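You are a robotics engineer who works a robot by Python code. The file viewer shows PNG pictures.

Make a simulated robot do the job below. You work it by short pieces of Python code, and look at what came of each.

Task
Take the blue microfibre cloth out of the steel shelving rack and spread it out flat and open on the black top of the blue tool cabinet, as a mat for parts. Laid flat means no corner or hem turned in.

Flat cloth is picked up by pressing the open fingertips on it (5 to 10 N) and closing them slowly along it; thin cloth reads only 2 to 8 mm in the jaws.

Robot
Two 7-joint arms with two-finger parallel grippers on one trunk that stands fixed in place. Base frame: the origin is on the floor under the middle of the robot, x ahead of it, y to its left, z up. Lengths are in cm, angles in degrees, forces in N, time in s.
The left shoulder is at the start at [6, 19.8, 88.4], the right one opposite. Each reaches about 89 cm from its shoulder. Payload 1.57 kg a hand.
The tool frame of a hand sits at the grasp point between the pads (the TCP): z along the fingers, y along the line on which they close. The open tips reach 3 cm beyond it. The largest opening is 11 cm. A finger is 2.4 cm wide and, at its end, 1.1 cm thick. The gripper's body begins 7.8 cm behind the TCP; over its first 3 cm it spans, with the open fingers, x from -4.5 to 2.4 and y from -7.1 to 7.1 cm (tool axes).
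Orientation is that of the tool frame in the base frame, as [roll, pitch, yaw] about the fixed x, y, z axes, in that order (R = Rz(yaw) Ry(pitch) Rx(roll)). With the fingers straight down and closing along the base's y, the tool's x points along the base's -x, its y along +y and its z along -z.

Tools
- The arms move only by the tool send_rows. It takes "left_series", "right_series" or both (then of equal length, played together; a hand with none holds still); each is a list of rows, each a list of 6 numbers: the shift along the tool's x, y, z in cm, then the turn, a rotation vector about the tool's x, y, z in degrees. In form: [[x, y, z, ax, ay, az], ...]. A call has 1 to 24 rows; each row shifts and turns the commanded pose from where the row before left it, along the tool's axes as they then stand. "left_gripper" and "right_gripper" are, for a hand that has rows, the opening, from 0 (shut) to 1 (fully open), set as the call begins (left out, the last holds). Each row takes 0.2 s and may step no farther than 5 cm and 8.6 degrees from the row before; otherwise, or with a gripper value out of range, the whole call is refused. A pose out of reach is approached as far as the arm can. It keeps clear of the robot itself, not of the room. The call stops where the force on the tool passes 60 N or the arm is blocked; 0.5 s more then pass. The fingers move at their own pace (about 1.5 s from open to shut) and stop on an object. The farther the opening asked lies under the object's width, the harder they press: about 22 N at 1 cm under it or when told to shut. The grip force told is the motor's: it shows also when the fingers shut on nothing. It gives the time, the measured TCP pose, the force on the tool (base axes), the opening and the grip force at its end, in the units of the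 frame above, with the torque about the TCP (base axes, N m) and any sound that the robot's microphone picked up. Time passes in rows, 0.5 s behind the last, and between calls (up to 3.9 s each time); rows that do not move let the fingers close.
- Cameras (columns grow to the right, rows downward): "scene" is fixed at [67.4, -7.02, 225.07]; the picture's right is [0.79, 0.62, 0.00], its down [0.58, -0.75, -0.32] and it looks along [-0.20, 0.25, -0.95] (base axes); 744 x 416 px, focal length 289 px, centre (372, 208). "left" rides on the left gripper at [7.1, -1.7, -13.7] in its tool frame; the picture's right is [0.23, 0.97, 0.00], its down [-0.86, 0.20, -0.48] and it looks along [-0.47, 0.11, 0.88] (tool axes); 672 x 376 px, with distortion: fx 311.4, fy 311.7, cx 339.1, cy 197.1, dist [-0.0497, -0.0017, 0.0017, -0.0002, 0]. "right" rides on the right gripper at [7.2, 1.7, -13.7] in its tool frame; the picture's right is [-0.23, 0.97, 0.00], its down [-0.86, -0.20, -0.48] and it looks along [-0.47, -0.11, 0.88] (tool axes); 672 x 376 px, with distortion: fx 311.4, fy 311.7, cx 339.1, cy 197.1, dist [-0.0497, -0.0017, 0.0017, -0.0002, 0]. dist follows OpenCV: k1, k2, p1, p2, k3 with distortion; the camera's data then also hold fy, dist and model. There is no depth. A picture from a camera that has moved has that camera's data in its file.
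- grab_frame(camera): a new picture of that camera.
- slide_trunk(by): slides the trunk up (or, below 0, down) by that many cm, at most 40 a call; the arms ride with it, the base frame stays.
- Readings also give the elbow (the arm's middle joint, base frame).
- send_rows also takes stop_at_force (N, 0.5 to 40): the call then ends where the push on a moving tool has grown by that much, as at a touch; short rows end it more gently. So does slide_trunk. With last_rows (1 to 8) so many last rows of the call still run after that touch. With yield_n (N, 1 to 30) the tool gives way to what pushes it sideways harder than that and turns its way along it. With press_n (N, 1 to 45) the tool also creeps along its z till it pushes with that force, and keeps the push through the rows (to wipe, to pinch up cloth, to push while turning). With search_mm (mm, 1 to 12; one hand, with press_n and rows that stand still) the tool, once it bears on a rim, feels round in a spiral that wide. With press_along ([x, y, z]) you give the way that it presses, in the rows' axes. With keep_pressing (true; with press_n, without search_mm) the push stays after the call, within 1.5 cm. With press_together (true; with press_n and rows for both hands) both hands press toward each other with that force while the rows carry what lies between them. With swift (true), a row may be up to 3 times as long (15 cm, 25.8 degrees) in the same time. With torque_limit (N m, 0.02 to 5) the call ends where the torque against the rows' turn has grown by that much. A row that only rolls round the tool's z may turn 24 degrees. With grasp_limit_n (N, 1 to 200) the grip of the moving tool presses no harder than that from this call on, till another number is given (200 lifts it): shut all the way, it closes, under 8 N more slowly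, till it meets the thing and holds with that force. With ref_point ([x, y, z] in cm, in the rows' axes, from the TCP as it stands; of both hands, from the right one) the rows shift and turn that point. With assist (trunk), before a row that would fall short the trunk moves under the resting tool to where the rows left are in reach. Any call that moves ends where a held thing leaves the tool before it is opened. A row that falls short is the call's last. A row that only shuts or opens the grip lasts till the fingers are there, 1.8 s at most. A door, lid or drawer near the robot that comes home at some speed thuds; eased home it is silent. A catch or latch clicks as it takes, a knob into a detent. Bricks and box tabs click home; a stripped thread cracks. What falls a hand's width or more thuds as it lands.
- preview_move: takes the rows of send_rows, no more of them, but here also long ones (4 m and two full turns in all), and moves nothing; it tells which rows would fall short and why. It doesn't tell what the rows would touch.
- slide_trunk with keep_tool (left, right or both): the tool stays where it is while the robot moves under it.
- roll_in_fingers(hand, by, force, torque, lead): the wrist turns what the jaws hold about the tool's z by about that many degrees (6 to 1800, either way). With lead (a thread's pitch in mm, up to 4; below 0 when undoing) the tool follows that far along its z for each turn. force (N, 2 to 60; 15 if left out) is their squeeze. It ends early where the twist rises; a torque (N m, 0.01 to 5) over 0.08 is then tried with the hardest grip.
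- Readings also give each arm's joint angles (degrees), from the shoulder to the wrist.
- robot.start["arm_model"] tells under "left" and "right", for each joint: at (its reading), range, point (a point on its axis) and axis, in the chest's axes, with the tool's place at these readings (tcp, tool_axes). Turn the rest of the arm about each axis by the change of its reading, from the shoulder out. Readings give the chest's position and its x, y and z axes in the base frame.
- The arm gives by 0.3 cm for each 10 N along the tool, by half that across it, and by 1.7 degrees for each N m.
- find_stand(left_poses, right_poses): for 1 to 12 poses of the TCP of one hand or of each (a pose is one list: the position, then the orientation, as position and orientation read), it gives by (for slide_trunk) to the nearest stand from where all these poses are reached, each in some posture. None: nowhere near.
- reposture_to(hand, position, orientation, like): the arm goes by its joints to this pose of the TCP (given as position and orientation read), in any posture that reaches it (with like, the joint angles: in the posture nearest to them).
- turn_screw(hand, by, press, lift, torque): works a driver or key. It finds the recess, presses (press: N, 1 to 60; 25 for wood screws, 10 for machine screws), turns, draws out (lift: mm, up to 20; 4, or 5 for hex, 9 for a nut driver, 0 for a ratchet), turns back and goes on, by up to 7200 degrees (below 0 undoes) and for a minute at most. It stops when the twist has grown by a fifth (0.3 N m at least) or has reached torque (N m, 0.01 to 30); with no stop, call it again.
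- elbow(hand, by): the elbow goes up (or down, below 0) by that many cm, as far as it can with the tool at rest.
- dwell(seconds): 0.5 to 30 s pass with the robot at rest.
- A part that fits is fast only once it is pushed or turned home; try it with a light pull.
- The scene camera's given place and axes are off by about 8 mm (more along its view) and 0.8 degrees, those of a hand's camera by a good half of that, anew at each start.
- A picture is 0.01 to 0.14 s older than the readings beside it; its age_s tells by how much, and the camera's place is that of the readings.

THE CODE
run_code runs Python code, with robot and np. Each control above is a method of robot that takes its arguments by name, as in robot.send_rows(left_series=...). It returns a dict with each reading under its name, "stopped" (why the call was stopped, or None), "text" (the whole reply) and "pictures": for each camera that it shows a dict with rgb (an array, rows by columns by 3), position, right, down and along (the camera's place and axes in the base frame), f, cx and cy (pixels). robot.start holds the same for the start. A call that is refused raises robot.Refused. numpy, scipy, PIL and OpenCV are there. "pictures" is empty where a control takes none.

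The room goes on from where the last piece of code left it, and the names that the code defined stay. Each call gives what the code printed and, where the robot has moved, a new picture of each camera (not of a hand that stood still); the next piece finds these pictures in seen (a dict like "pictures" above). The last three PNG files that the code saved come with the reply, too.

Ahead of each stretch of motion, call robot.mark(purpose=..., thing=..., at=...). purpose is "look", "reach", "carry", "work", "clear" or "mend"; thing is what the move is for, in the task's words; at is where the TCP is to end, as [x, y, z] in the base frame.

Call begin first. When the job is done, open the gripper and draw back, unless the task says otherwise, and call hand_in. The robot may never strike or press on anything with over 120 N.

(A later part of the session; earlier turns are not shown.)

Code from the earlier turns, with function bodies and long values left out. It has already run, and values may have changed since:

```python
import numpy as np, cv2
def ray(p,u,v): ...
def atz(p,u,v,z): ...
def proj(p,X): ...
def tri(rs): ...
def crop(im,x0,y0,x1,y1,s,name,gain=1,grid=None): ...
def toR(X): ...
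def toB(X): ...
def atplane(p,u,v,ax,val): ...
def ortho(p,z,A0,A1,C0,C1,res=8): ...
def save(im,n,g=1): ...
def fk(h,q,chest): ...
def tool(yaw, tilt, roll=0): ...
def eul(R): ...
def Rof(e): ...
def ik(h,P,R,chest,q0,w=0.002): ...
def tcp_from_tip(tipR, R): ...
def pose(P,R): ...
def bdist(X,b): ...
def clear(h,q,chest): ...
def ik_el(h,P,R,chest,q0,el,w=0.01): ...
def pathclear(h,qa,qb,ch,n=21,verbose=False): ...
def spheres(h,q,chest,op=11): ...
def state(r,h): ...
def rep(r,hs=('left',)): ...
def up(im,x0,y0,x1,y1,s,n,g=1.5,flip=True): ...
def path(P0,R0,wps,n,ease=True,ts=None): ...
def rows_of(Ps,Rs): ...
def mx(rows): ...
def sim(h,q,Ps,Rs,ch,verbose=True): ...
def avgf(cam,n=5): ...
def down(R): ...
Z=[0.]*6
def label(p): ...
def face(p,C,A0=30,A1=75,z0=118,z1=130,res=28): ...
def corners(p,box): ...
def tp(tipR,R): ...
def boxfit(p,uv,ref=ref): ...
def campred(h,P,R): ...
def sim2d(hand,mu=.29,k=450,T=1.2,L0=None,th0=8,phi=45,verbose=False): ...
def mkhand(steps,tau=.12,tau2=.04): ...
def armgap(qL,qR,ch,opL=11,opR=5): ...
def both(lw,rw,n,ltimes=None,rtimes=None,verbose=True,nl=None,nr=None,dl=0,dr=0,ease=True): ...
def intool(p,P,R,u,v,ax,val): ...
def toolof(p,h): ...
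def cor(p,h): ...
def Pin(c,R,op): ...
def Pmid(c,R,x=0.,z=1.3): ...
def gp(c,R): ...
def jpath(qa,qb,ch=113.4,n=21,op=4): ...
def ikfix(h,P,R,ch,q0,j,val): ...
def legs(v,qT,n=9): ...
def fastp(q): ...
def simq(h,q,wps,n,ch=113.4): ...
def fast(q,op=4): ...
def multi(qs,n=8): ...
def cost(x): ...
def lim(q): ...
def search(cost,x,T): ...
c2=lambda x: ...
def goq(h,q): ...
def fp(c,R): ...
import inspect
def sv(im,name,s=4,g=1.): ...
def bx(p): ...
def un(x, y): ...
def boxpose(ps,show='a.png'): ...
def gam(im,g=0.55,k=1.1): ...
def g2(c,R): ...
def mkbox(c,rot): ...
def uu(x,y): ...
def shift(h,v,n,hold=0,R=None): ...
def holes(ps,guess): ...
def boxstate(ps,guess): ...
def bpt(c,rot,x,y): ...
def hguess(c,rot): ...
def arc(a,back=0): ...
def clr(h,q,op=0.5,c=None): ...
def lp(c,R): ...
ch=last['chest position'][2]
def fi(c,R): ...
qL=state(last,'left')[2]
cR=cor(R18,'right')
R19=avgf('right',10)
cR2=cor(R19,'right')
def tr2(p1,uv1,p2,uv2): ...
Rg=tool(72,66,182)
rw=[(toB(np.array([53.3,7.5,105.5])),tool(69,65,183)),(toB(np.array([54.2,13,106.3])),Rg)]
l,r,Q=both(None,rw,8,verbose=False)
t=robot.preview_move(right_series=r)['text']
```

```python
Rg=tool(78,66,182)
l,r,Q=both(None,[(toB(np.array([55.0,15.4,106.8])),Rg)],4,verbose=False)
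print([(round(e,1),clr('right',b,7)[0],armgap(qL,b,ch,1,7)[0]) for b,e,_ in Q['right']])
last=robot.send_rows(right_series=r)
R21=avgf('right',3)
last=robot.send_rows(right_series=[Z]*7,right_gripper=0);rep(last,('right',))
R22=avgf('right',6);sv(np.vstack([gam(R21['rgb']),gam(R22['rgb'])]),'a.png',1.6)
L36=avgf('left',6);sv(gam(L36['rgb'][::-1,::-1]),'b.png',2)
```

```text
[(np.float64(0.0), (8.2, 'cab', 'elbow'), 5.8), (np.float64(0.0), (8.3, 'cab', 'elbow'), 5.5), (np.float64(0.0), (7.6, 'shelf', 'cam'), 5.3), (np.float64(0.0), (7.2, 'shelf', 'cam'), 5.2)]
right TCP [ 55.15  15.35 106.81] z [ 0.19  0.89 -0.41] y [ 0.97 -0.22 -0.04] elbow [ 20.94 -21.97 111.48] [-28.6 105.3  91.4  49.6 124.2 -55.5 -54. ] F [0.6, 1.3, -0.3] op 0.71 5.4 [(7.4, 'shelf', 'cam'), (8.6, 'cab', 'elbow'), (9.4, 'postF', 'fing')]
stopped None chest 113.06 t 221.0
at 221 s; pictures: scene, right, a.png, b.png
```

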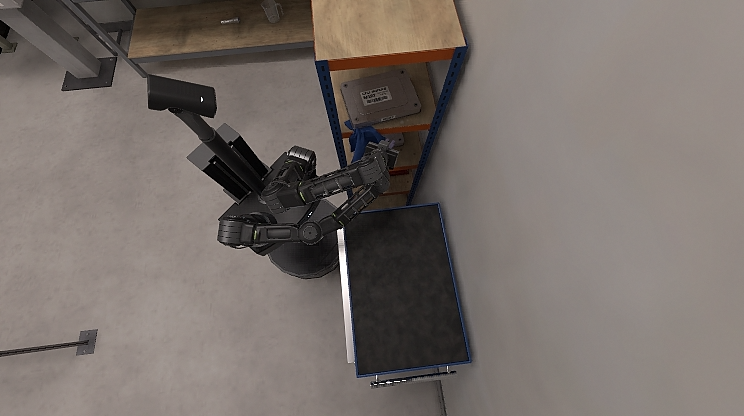

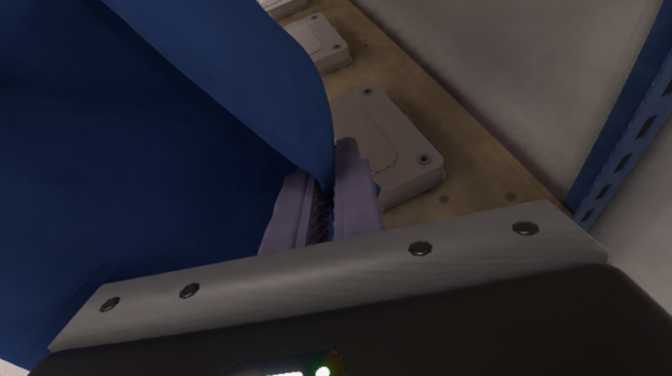

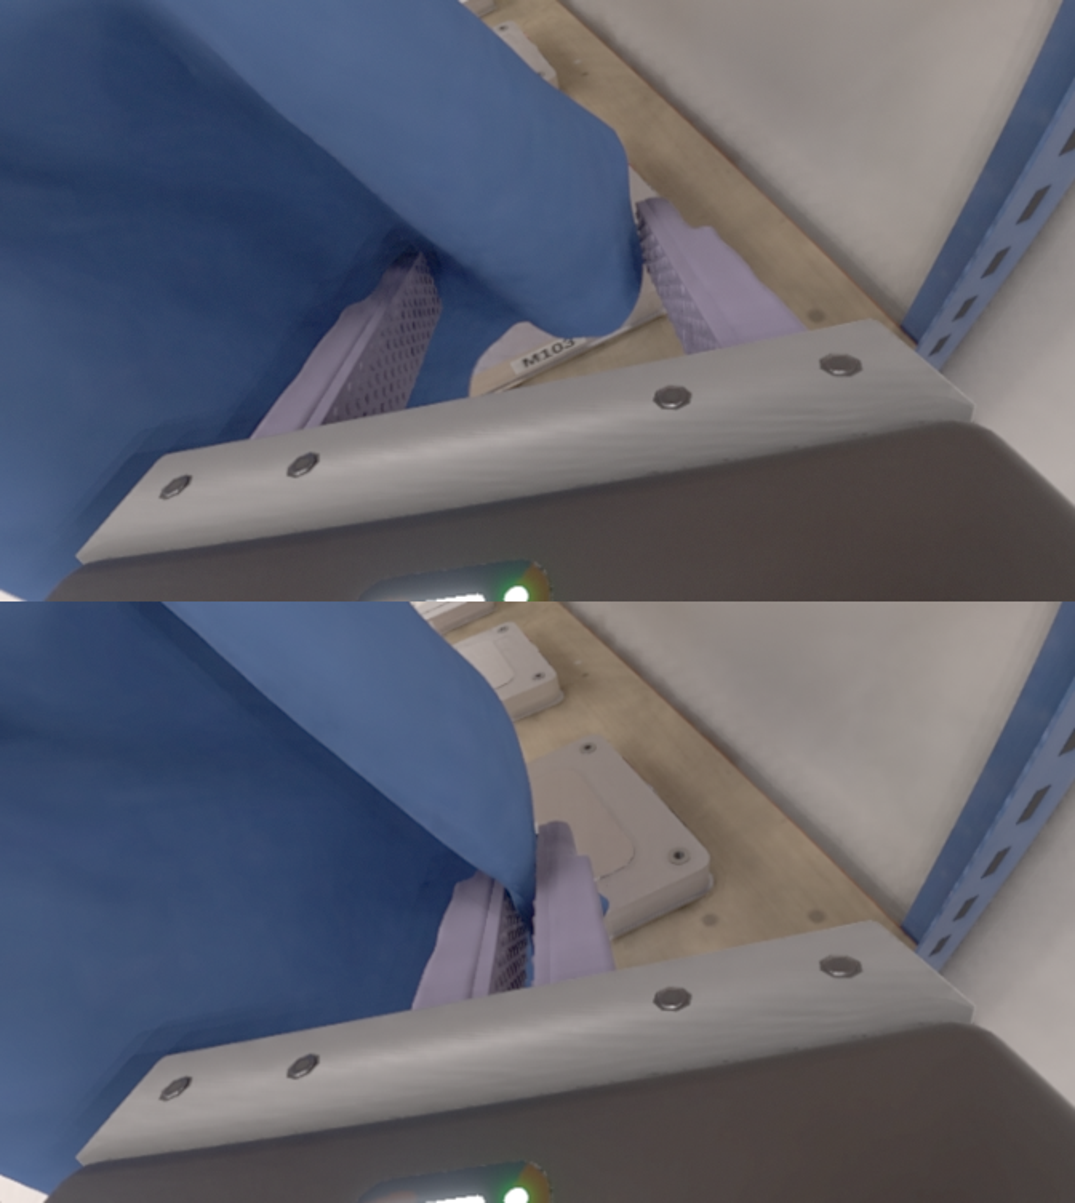

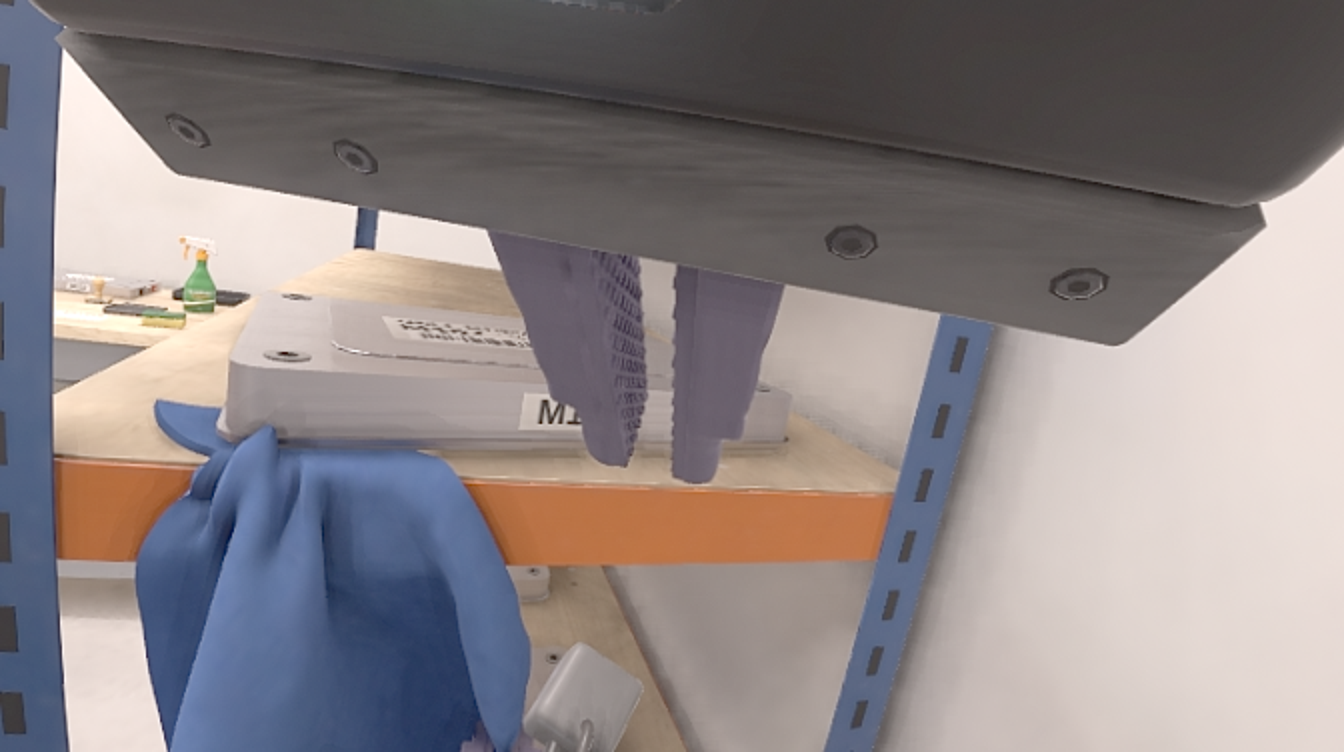

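```python
Rg=tool(76,66,182)
l,r,Q=both(None,[(toB(np.array([52.5,7,105.5])),Rg),(toB(np.array([49.5,-5,107.])),Rg)],12,verbose=False,dr=2)
print([(round(e,1),clr('right',b,1)[0],armgap(qL,b,ch,1,1)[0]) for b,e,_ in Q['right'][1::2]],Q['right'][-1][0].round(0))
robot.mark(purpose='mend',thing='blue microfibre cloth',at=[float(x) for x in toB(np.array([49.5,-5,107.]))])
last=robot.send_rows(right_series=r,right_gripper=0,grasp_limit_n=200);rep(last,('right',));print('FR',toR(np.array(last['right_ft_force'])),last['text'][-330:])
s29=avgf('scene',8);boxpose(s29)
L37=avgf('left',6);sv(gam(L37['rgb'][::-1,::-1]),'b.png',2)
```

```text
[(np.float64(0.0), (7.2, 'shelf', 'cam'), 5.3), (np.float64(0.0), (7.6, 'cab', 'elbow'), 6.4), (np.float64(0.0), (7.0, 'cab', 'elbow'), 9.1), (np.float64(0.0), (7.2, 'cab', 'elbow'), 10.0), (np.float64(0.0), (7.7, 'cab', 'body'), 8.8), (np.float64(0.0), (8.5, 'cab', 'body'), 8.5)] [  5. 100.  90.  78. 125. -63. -52.]
right TCP [ 49.29  -5.03 106.88] z [ 0.23  0.89 -0.4 ] y [ 0.96 -0.26 -0.03] elbow [ 13.15 -38.35 108.3 ] [  6.4 100.2  89.5  79.6 124.4 -61.8 -51.7] F [-1.5, 1.8, 1.3] op 0.3 21.9 [(8.3, 'cab', 'fing'), (9.3, 'hand', 'elbow'), (16.1, 'postF', 'fing')]
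stopped None chest 113.06 t 224.2
FR [0.21 2.33 1.3 ] ight_joint angles: [6.4, 100.2, 89.5, 79.6, 124.4, -61.8, -51.7]
right_elbow: [36.42, -17.82, 108.3]
right joints allow a turn about the tool's z of: [240.0, -120.0]
trunk travel left (down, up): [-58.0, 1.0]
chest position: [0.24, 0.06, 113.06]
chest axes: [[1.0, -0.0001, -0.0017], [0.0001, 1.0, -0.0004], [0.0017, 0.0004, 1.0]]
at 227 s; pictures: scene, right, a.png, b.png
```

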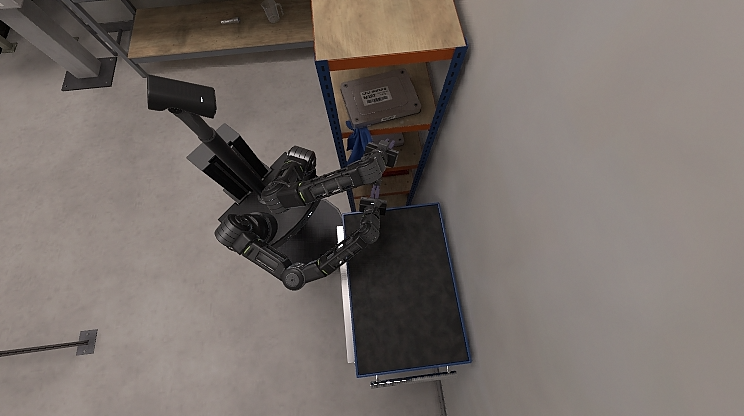

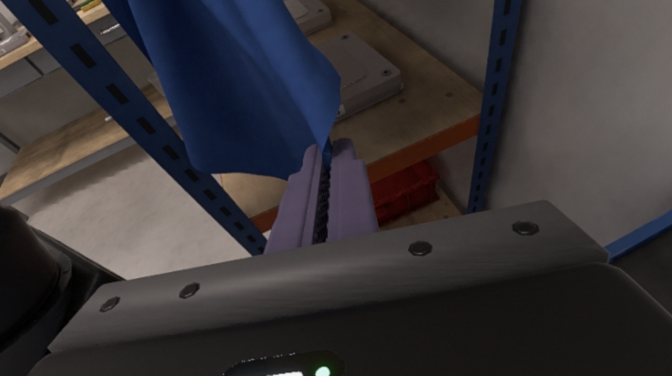

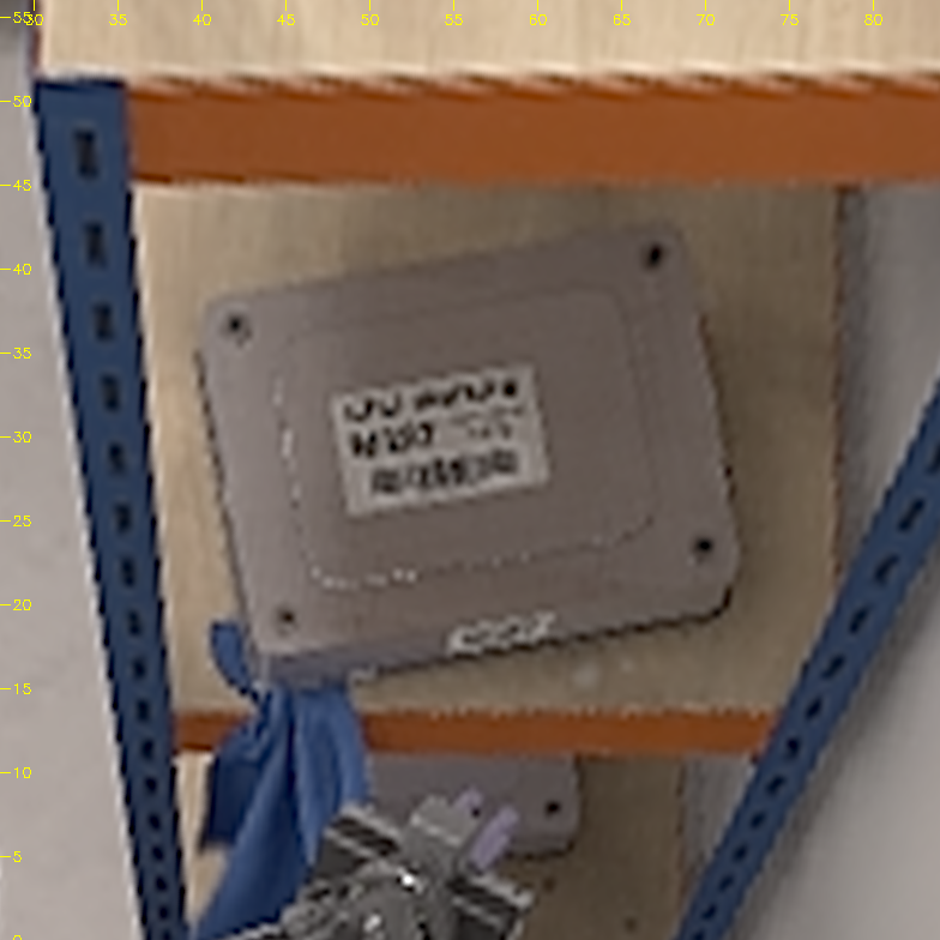

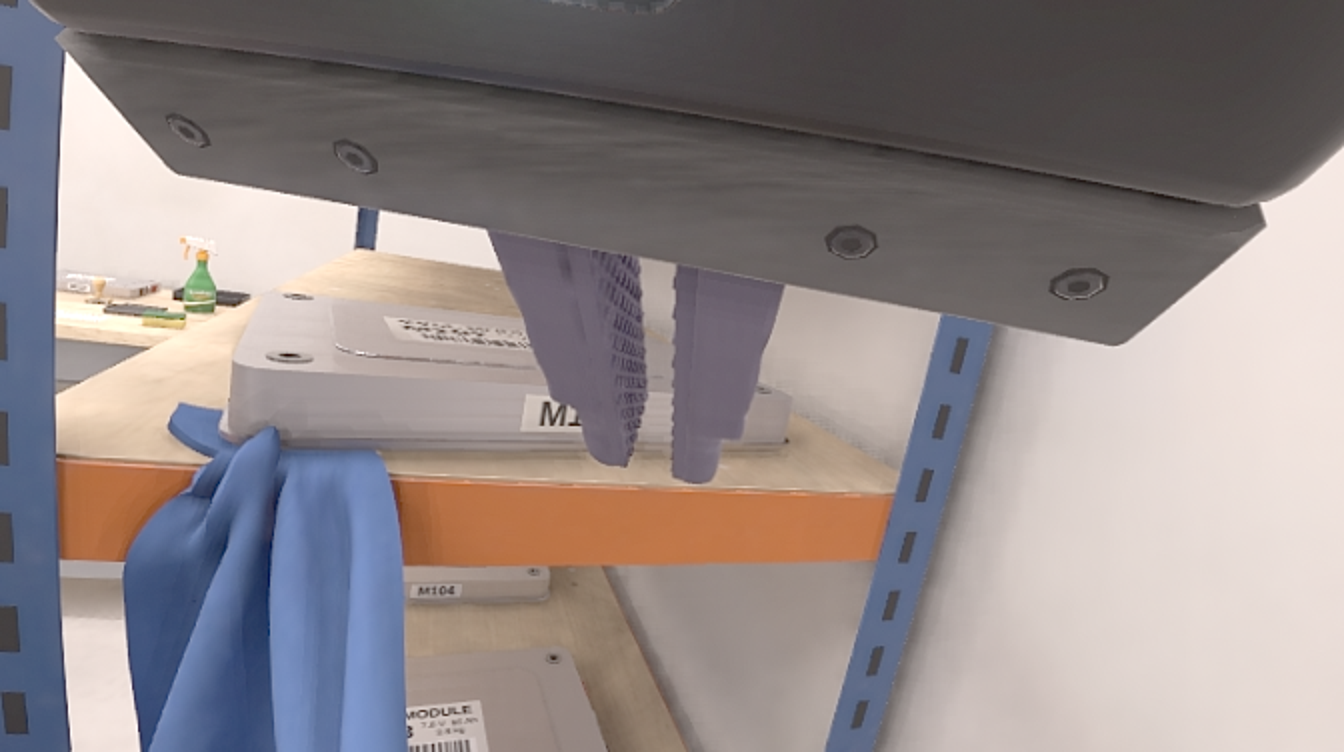

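```python
Rg=tool(76,68,182)
l,r,Q=both(None,[(toB(np.array([49.6,-13.6,106.8])),Rg)],10,verbose=False)
print([(round(e,1),clr('right',b,1)[0]) for b,e,_ in Q['right'][1::3]],Q['right'][-1][0].round(0))
last=robot.send_rows(right_series=r);rep(last,('right',));print('FR',toR(np.array(last['right_ft_force'])),last['text'][-330:])
s30=avgf('scene',8);boxpose(s30)
R23=avgf('right',6);sv(gam(R23['rgb'][0:260,120:460]),'b.png',4)
```

```text
[(np.float64(0.0), (8.2, 'cab', 'body')), (np.float64(0.0), (7.0, 'cab', 'fing')), (np.float64(0.0), (6.6, 'cab', 'fing'))] [ 10. 100.  93.  71. 129. -72. -61.]
right TCP [ 49.5  -13.13 107.11] z [ 0.22  0.9  -0.37] y [ 0.97 -0.25 -0.03] elbow [ 11.41 -40.26 108.09] [ 10.5  98.7  90.7  71.6 131.2 -70.6 -61.9] F [-5.1, 5.9, 4.9] op 0.33 21.6 [(6.7, 'cab', 'fing'), (9.8, 'hand', 'elbow'), (19.8, 'wall', 'fing')]
stopped None chest 113.22 t 229.6
FR [0.57 7.78 4.9 ]  21.6
right_joint angles: [10.5, 98.7, 90.7, 71.6, 131.2, -70.6, -61.9]
right_elbow: [36.54, -20.4, 108.09]
right joints allow a turn about the tool's z of: [250.0, -110.0]
trunk travel left (down, up): [-58.0, 1.0]
chest position: [0.03, -0.0, 113.22]
chest axes: [[1.0, 0.0, -0.0011], [0.0, 1.0, -0.0007], [0.0011, 0.0007, 1.0]]
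at 233 s; pictures: scene, right, a.png, b.png
```

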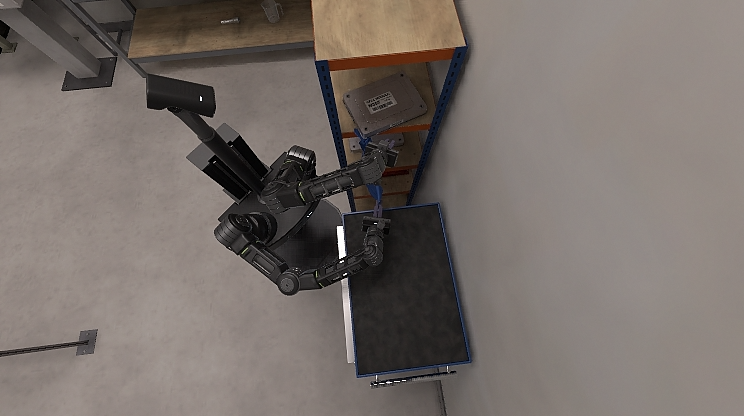

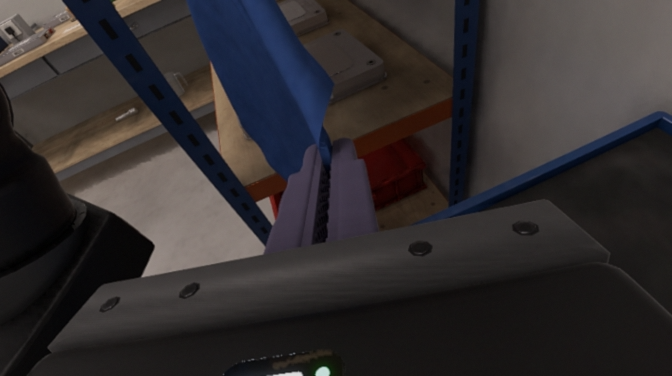

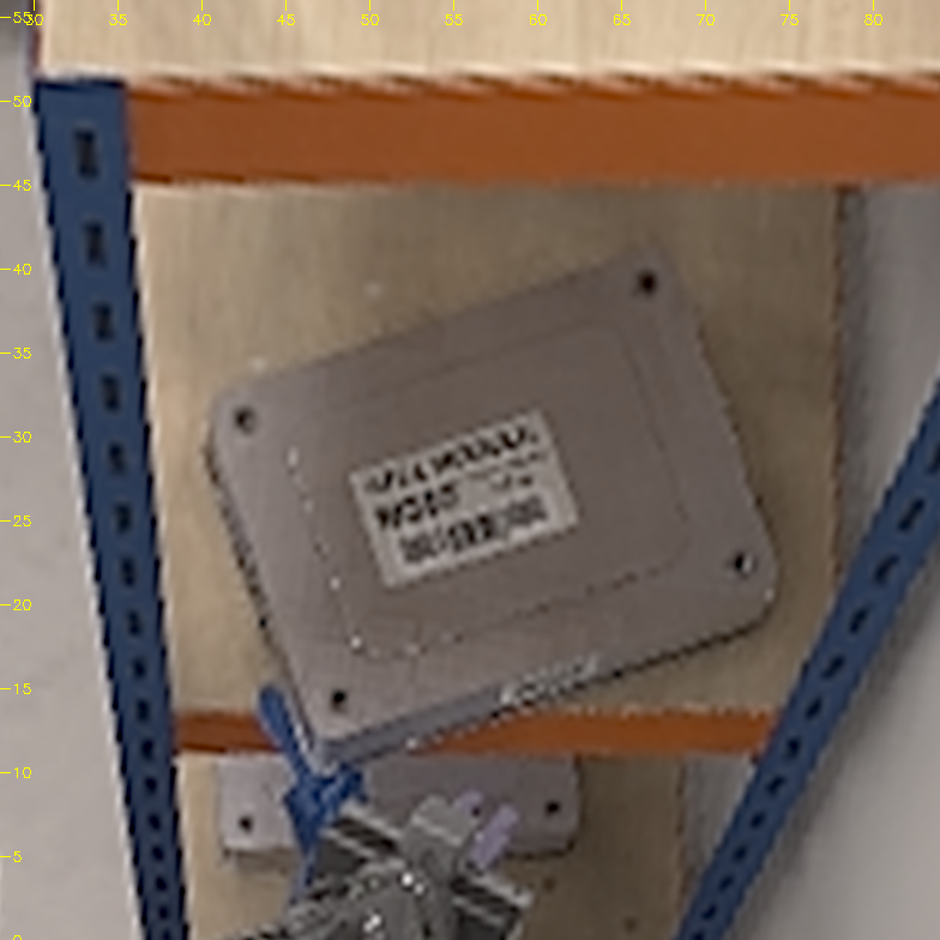

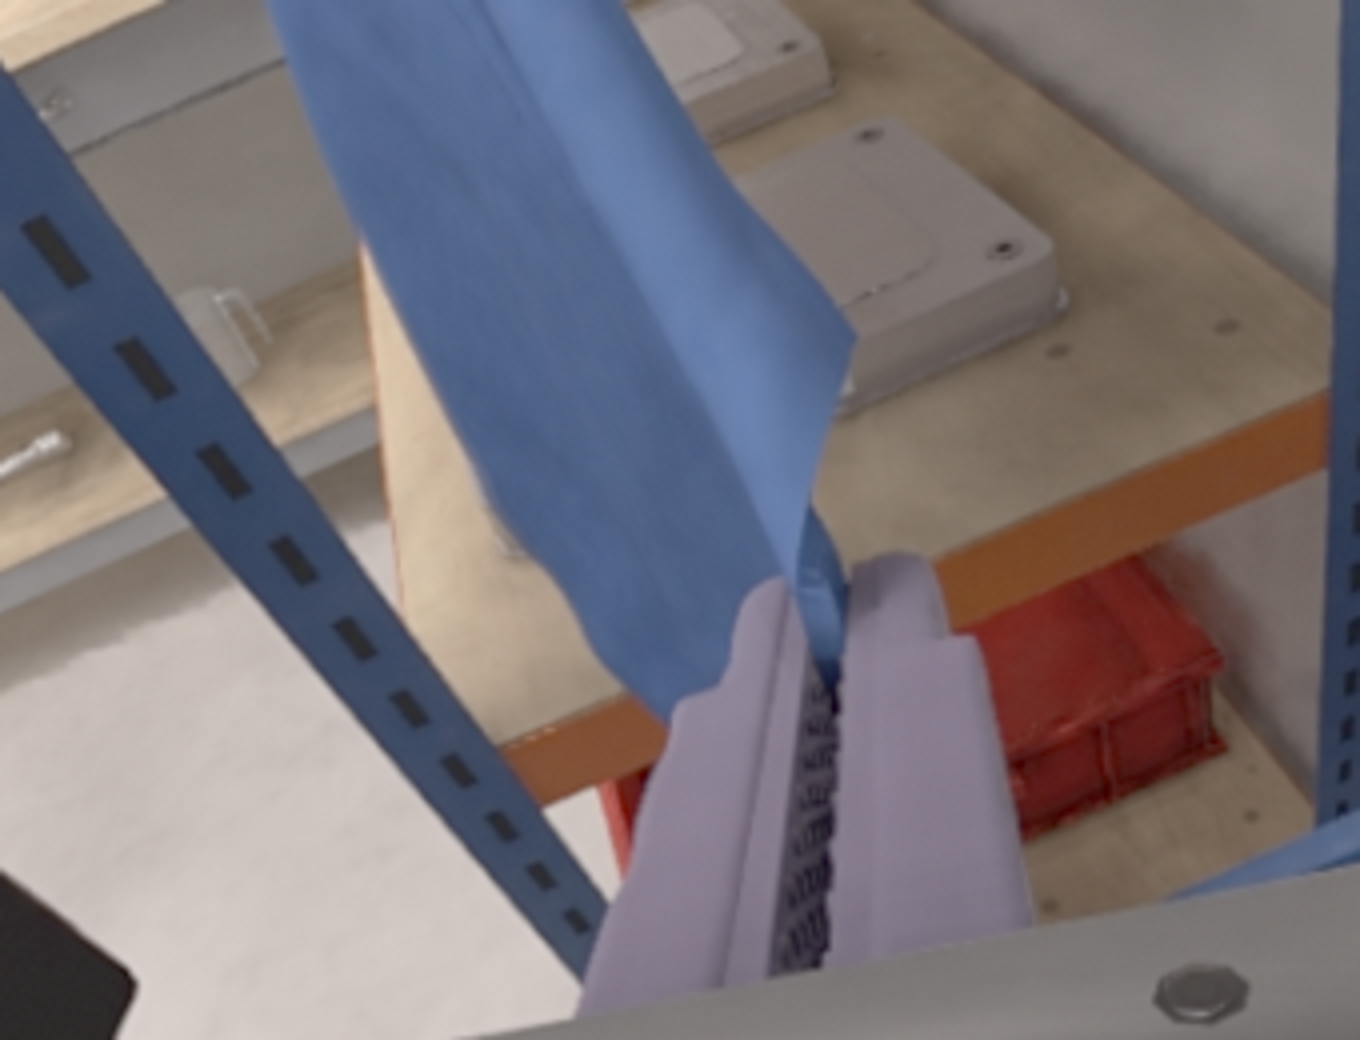

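```python
ch=last['chest position'][2]
G2=np.array([0.0,0,2.3])
Ra,Rm,Rb=tool(68,63,182),tool(48,52,183),tool(28,44,183)
rw=[(g2((46.5,-10.3,103.6),Ra),Ra),(g2((49,-1,97.2),Rm),Rm),(g2((52.5,6.5,93.5),Rb),Rb),(g2((53,6.5,90.3),Rb),Rb)]
l,r,Q=both(None,rw,18,verbose=False)
for b,e,P in Q['right'][1::2]: print(toR(P).round(1),b.round(0),round(e,1),clr('right',b,1),armgap(qL,b,ch,1,1))
print(mx(r),robot.preview_move(right_series=r)['text'])
```

```text
[ 47.7 -13.  106.2] [ 16.  97.  88.  82. 128. -65. -56.] 0.0 [(6.0, 'cab', 'fing'), (10.9, 'hand', 'elbow')] (13.2, 'cam', 'cam')
[ 45.6 -12.  104.4] [ 21.  94.  84.  95. 123. -56. -46.] 0.0 [(4.2, 'cab', 'fing'), (9.4, 'hand', 'body')] (13.6, 'cam', 'cam')
[ 45.4  -9.2 102.3] [ 20.  89.  78. 102. 115. -46. -32.] 0.0 [(2.5, 'cab', 'fing'), (7.7, 'hand', 'body')] (13.6, 'cam', 'cam')
[ 46.6  -5.5 100.2] [ 14.  85.  71. 105. 104. -37. -13.] 0.0 [(3.1, 'cab', 'fing'), (7.9, 'hand', 'body')] (13.9, 'cam', 'cam')
[47.9 -2.  98.4] [  4.  81.  66. 106.  87. -33.  14.] 0.0 [(2.3, 'cab', 'body'), (9.4, 'hand', 'body')] (14.6, 'elbow', 'fore')
[49.2  1.6 97.4] [ -5.  82.  64. 103.  72. -40.  38.] 0.0 [(2.8, 'cab', 'body'), (11.4, 'hand', 'body')] (11.5, 'elbow', 'elbow')
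[50.5  4.8 96.3] [-14.  85.  63.  98.  67. -47.  51.] 0.0 [(5.2, 'cab', 'body'), (7.5, 'postF', 'body')] (9.5, 'elbow', 'elbow')
[51.2  5.8 94.4] [-17.  87.  62.  95.  64. -48.  55.] 0.0 [(5.6, 'cab', 'body'), (6.4, 'postF', 'body')] (9.9, 'elbow', 'elbow')
[51.6  5.7 92. ] [-17.  90.  60.  94.  61. -46.  56.] 0.0 [(4.5, 'cab', 'body'), (6.7, 'postF', 'body')] (11.0, 'elbow', 'upper')
(np.float64(2.3), np.float64(5.0)) every row is in reach
at 233 s; pictures: scene
```

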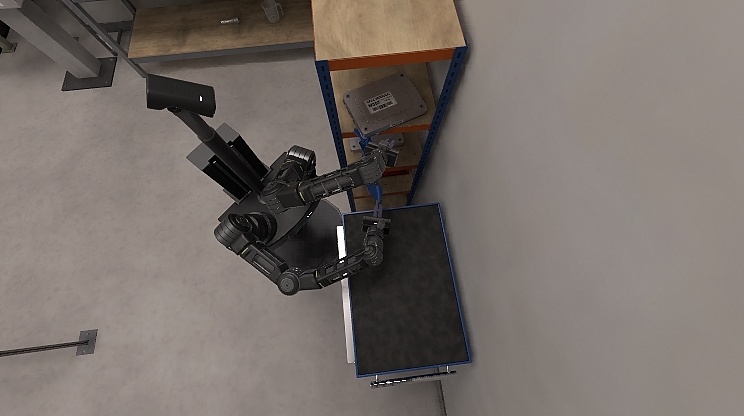

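```python
robot.mark(purpose='mend',thing='blue microfibre cloth',at=[float(x) for x in g2((53,6.5,85),Rb)])
last=robot.send_rows(right_series=r);rep(last,('right',));print('FR',toR(np.array(last['right_ft_force'])),last['text'][-330:])
s31=avgf('scene',8);boxpose(s31)
L38=avgf('left',6);sv(gam(L38['rgb'][::-1,::-1]),'b.png',2)
```

```text
right TCP [51.32  5.85 93.77] z [ 0.64  0.36 -0.68] y [ 0.45 -0.89 -0.04] elbow [ 18.41 -30.16 118.82] [-18.6  83.7  55.4  96.   61.6 -39.7  60.5] F [-10.2, -2.4, 37.3] op 0.36 22.0 [(4.7, 'cab', 'body'), (6.5, 'rack', 'fing'), (6.9, 'postF', 'body')]
stopped None chest 113.32 t 237.1
FR [-8.91  5.52 37.3 ] ight_joint angles: [-18.6, 83.7, 55.4, 96.0, 61.6, -39.7, 60.5]
right_elbow: [34.34, -8.31, 118.82]
right joints allow a turn about the tool's z of: [130.0, -120.0]
trunk travel left (down, up): [-58.0, 1.0]
chest position: [0.01, -0.13, 113.32]
chest axes: [[1.0, 0.0002, 0.0008], [-0.0002, 1.0, 0.0013], [-0.0008, -0.0013, 1.0]]
at 240 s; pictures: scene, right, a.png, b.png
```

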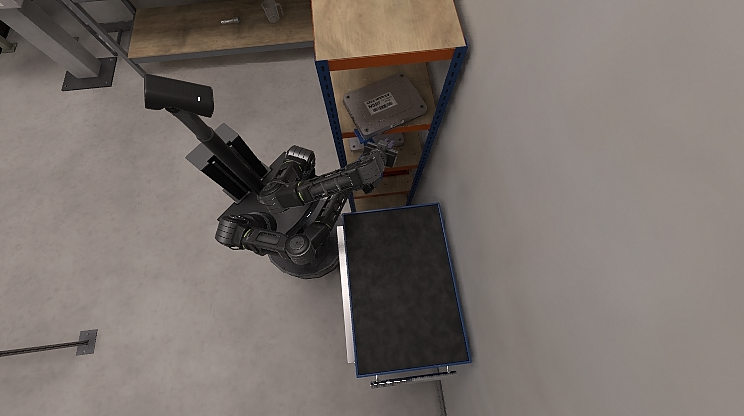

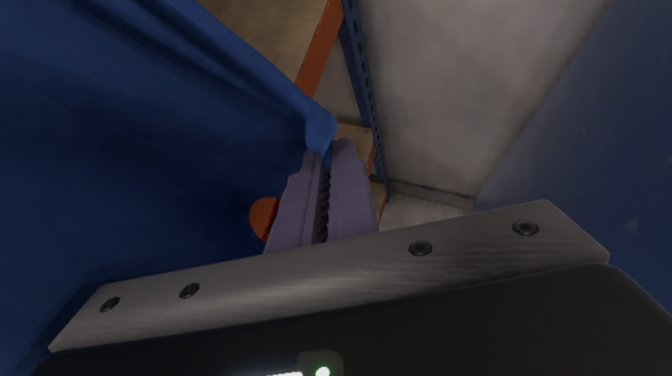

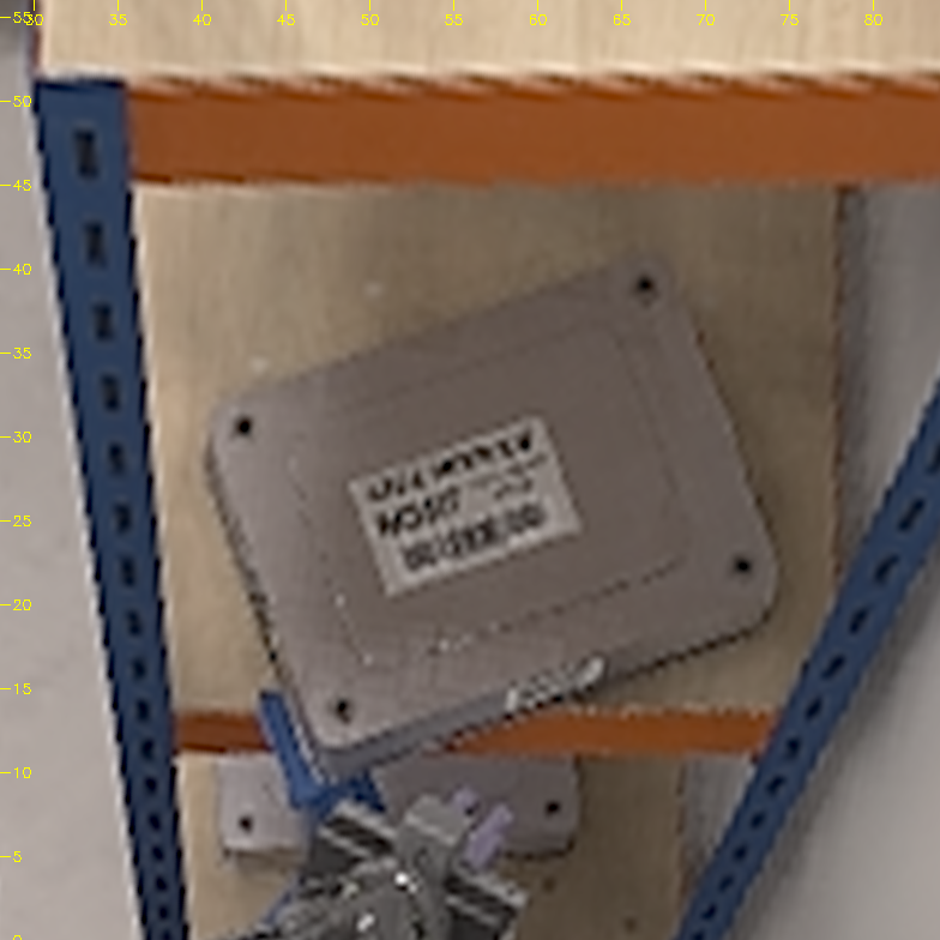

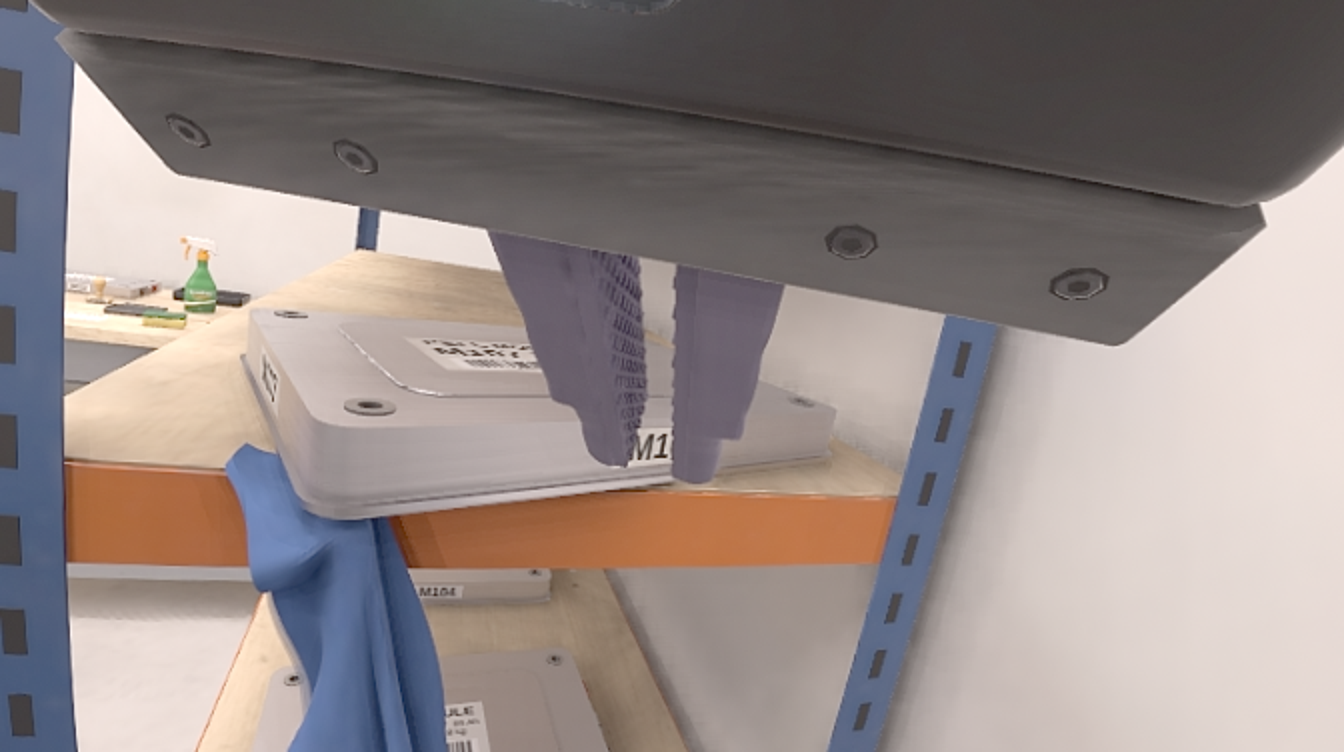

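```python
last=robot.send_rows(right_series=shift('right',(0,0,-1.8),6,6,Rb))
rep(last,('right',));print('FR',toR(np.array(last['right_ft_force'])),last['text'][-330:])
L39=avgf('left',6);sv(gam(L39['rgb'][::-1,::-1]),'b.png',2)
```

```text
right TCP [51.21  6.08 92.88] z [ 0.65  0.37 -0.67] y [ 0.46 -0.89 -0.05] elbow [ 18.52 -30.4  118.2 ] [-18.1  85.1  54.7  96.2  57.7 -38.3  62.7] F [-12.8, -3.0, 53.9] op 0.33 22.3 [(4.1, 'cab', 'body'), (5.6, 'rack', 'fing'), (6.0, 'shelf2', 'fing')]
stopped None chest 113.33 t 243.3
FR [-11.17   6.93  53.9 ] : 22.3
right_joint angles: [-18.1, 85.1, 54.7, 96.2, 57.7, -38.3, 62.7]
right_elbow: [34.59, -8.4, 118.2]
right joints allow a turn about the tool's z of: [130.0, -110.0]
trunk travel left (down, up): [-58.0, 1.0]
chest position: [-0.09, -0.23, 113.33]
chest axes: [[1.0, 0.0, 0.0017], [0.0, 1.0, 0.0022], [-0.0017, -0.0022, 1.0]]
at 243 s; pictures: scene, right, b.png
```

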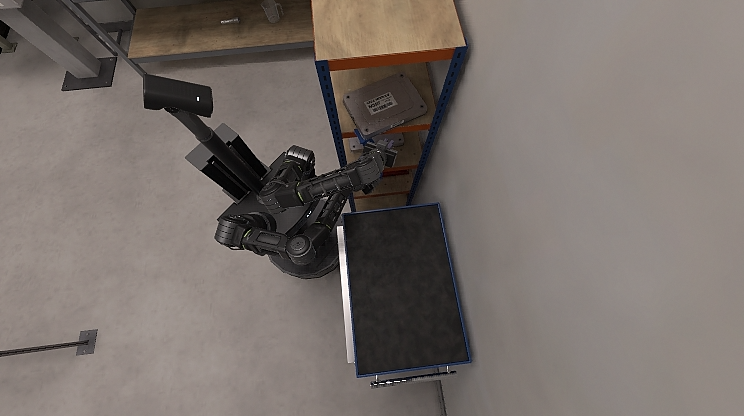

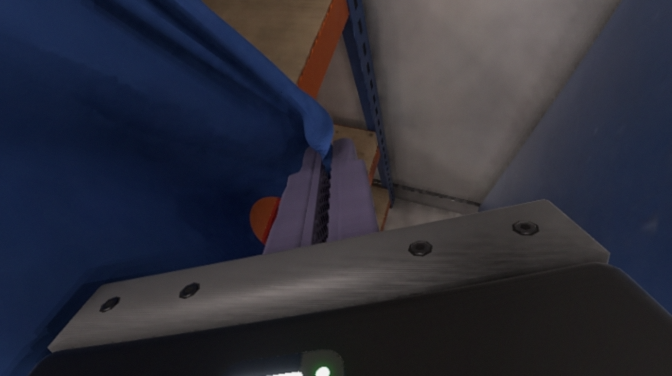

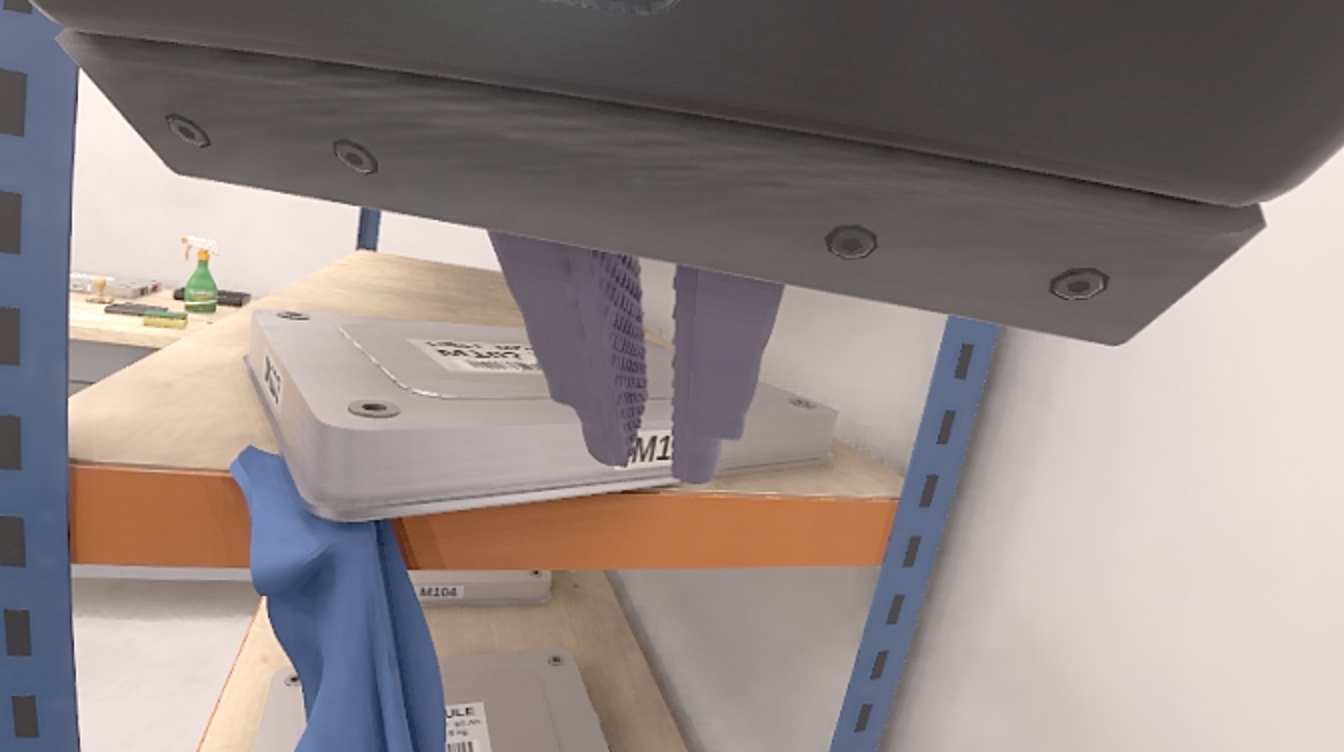

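```python
last=robot.send_rows(right_series=shift('right',(-0.2,0.3,-2.1),1,2,Rb))
rep(last,('right',));print('FR',toR(np.array(last['right_ft_force'])),last['text'][-430:])
L40=avgf('left',6);sv(gam(L40['rgb'][::-1,::-1]),'b.png',2)
```

```text
right TCP [51.44  5.92 92.25] z [ 0.64  0.36 -0.68] y [ 0.46 -0.89 -0.04] elbow [ 18.64 -30.01 118.24] [-18.4  85.1  54.2  96.3  57.6 -38.7  63.3] F [0.2, 0.1, -0.8] op 0.3 22.0 [(4.0, 'cab', 'body'), (5.1, 'rack', 'fing'), (5.6, 'shelf2', 'fing')]
stopped stopped in row 2 (right hand): the force on the tool passed its limit at 85 N (the readings are from after the stop); the commanded pose is now the measured one chest 113.29 t 244.1
FR [ 0.21 -0.07 -0.8 ] 24]
right joints allow a turn about the tool's z of: [130.0, -90.0]
trunk travel left (down, up): [-58.2, 0.8]
chest position: [0.28, 0.09, 113.29]
chest axes: [[1.0, -0.0002, -0.0013], [0.0002, 1.0, -0.0005], [0.0013, 0.0005, 1.0]]
stops so far: 1, the hardest at 85 N
stopped in row 2 (right hand): the force on the tool passed its limit at 85 N (the readings are from after the stop); the commanded pose is now the measured one
at 245 s; hardest force stop 85 N; pictures: scene, right, left, b.png
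```

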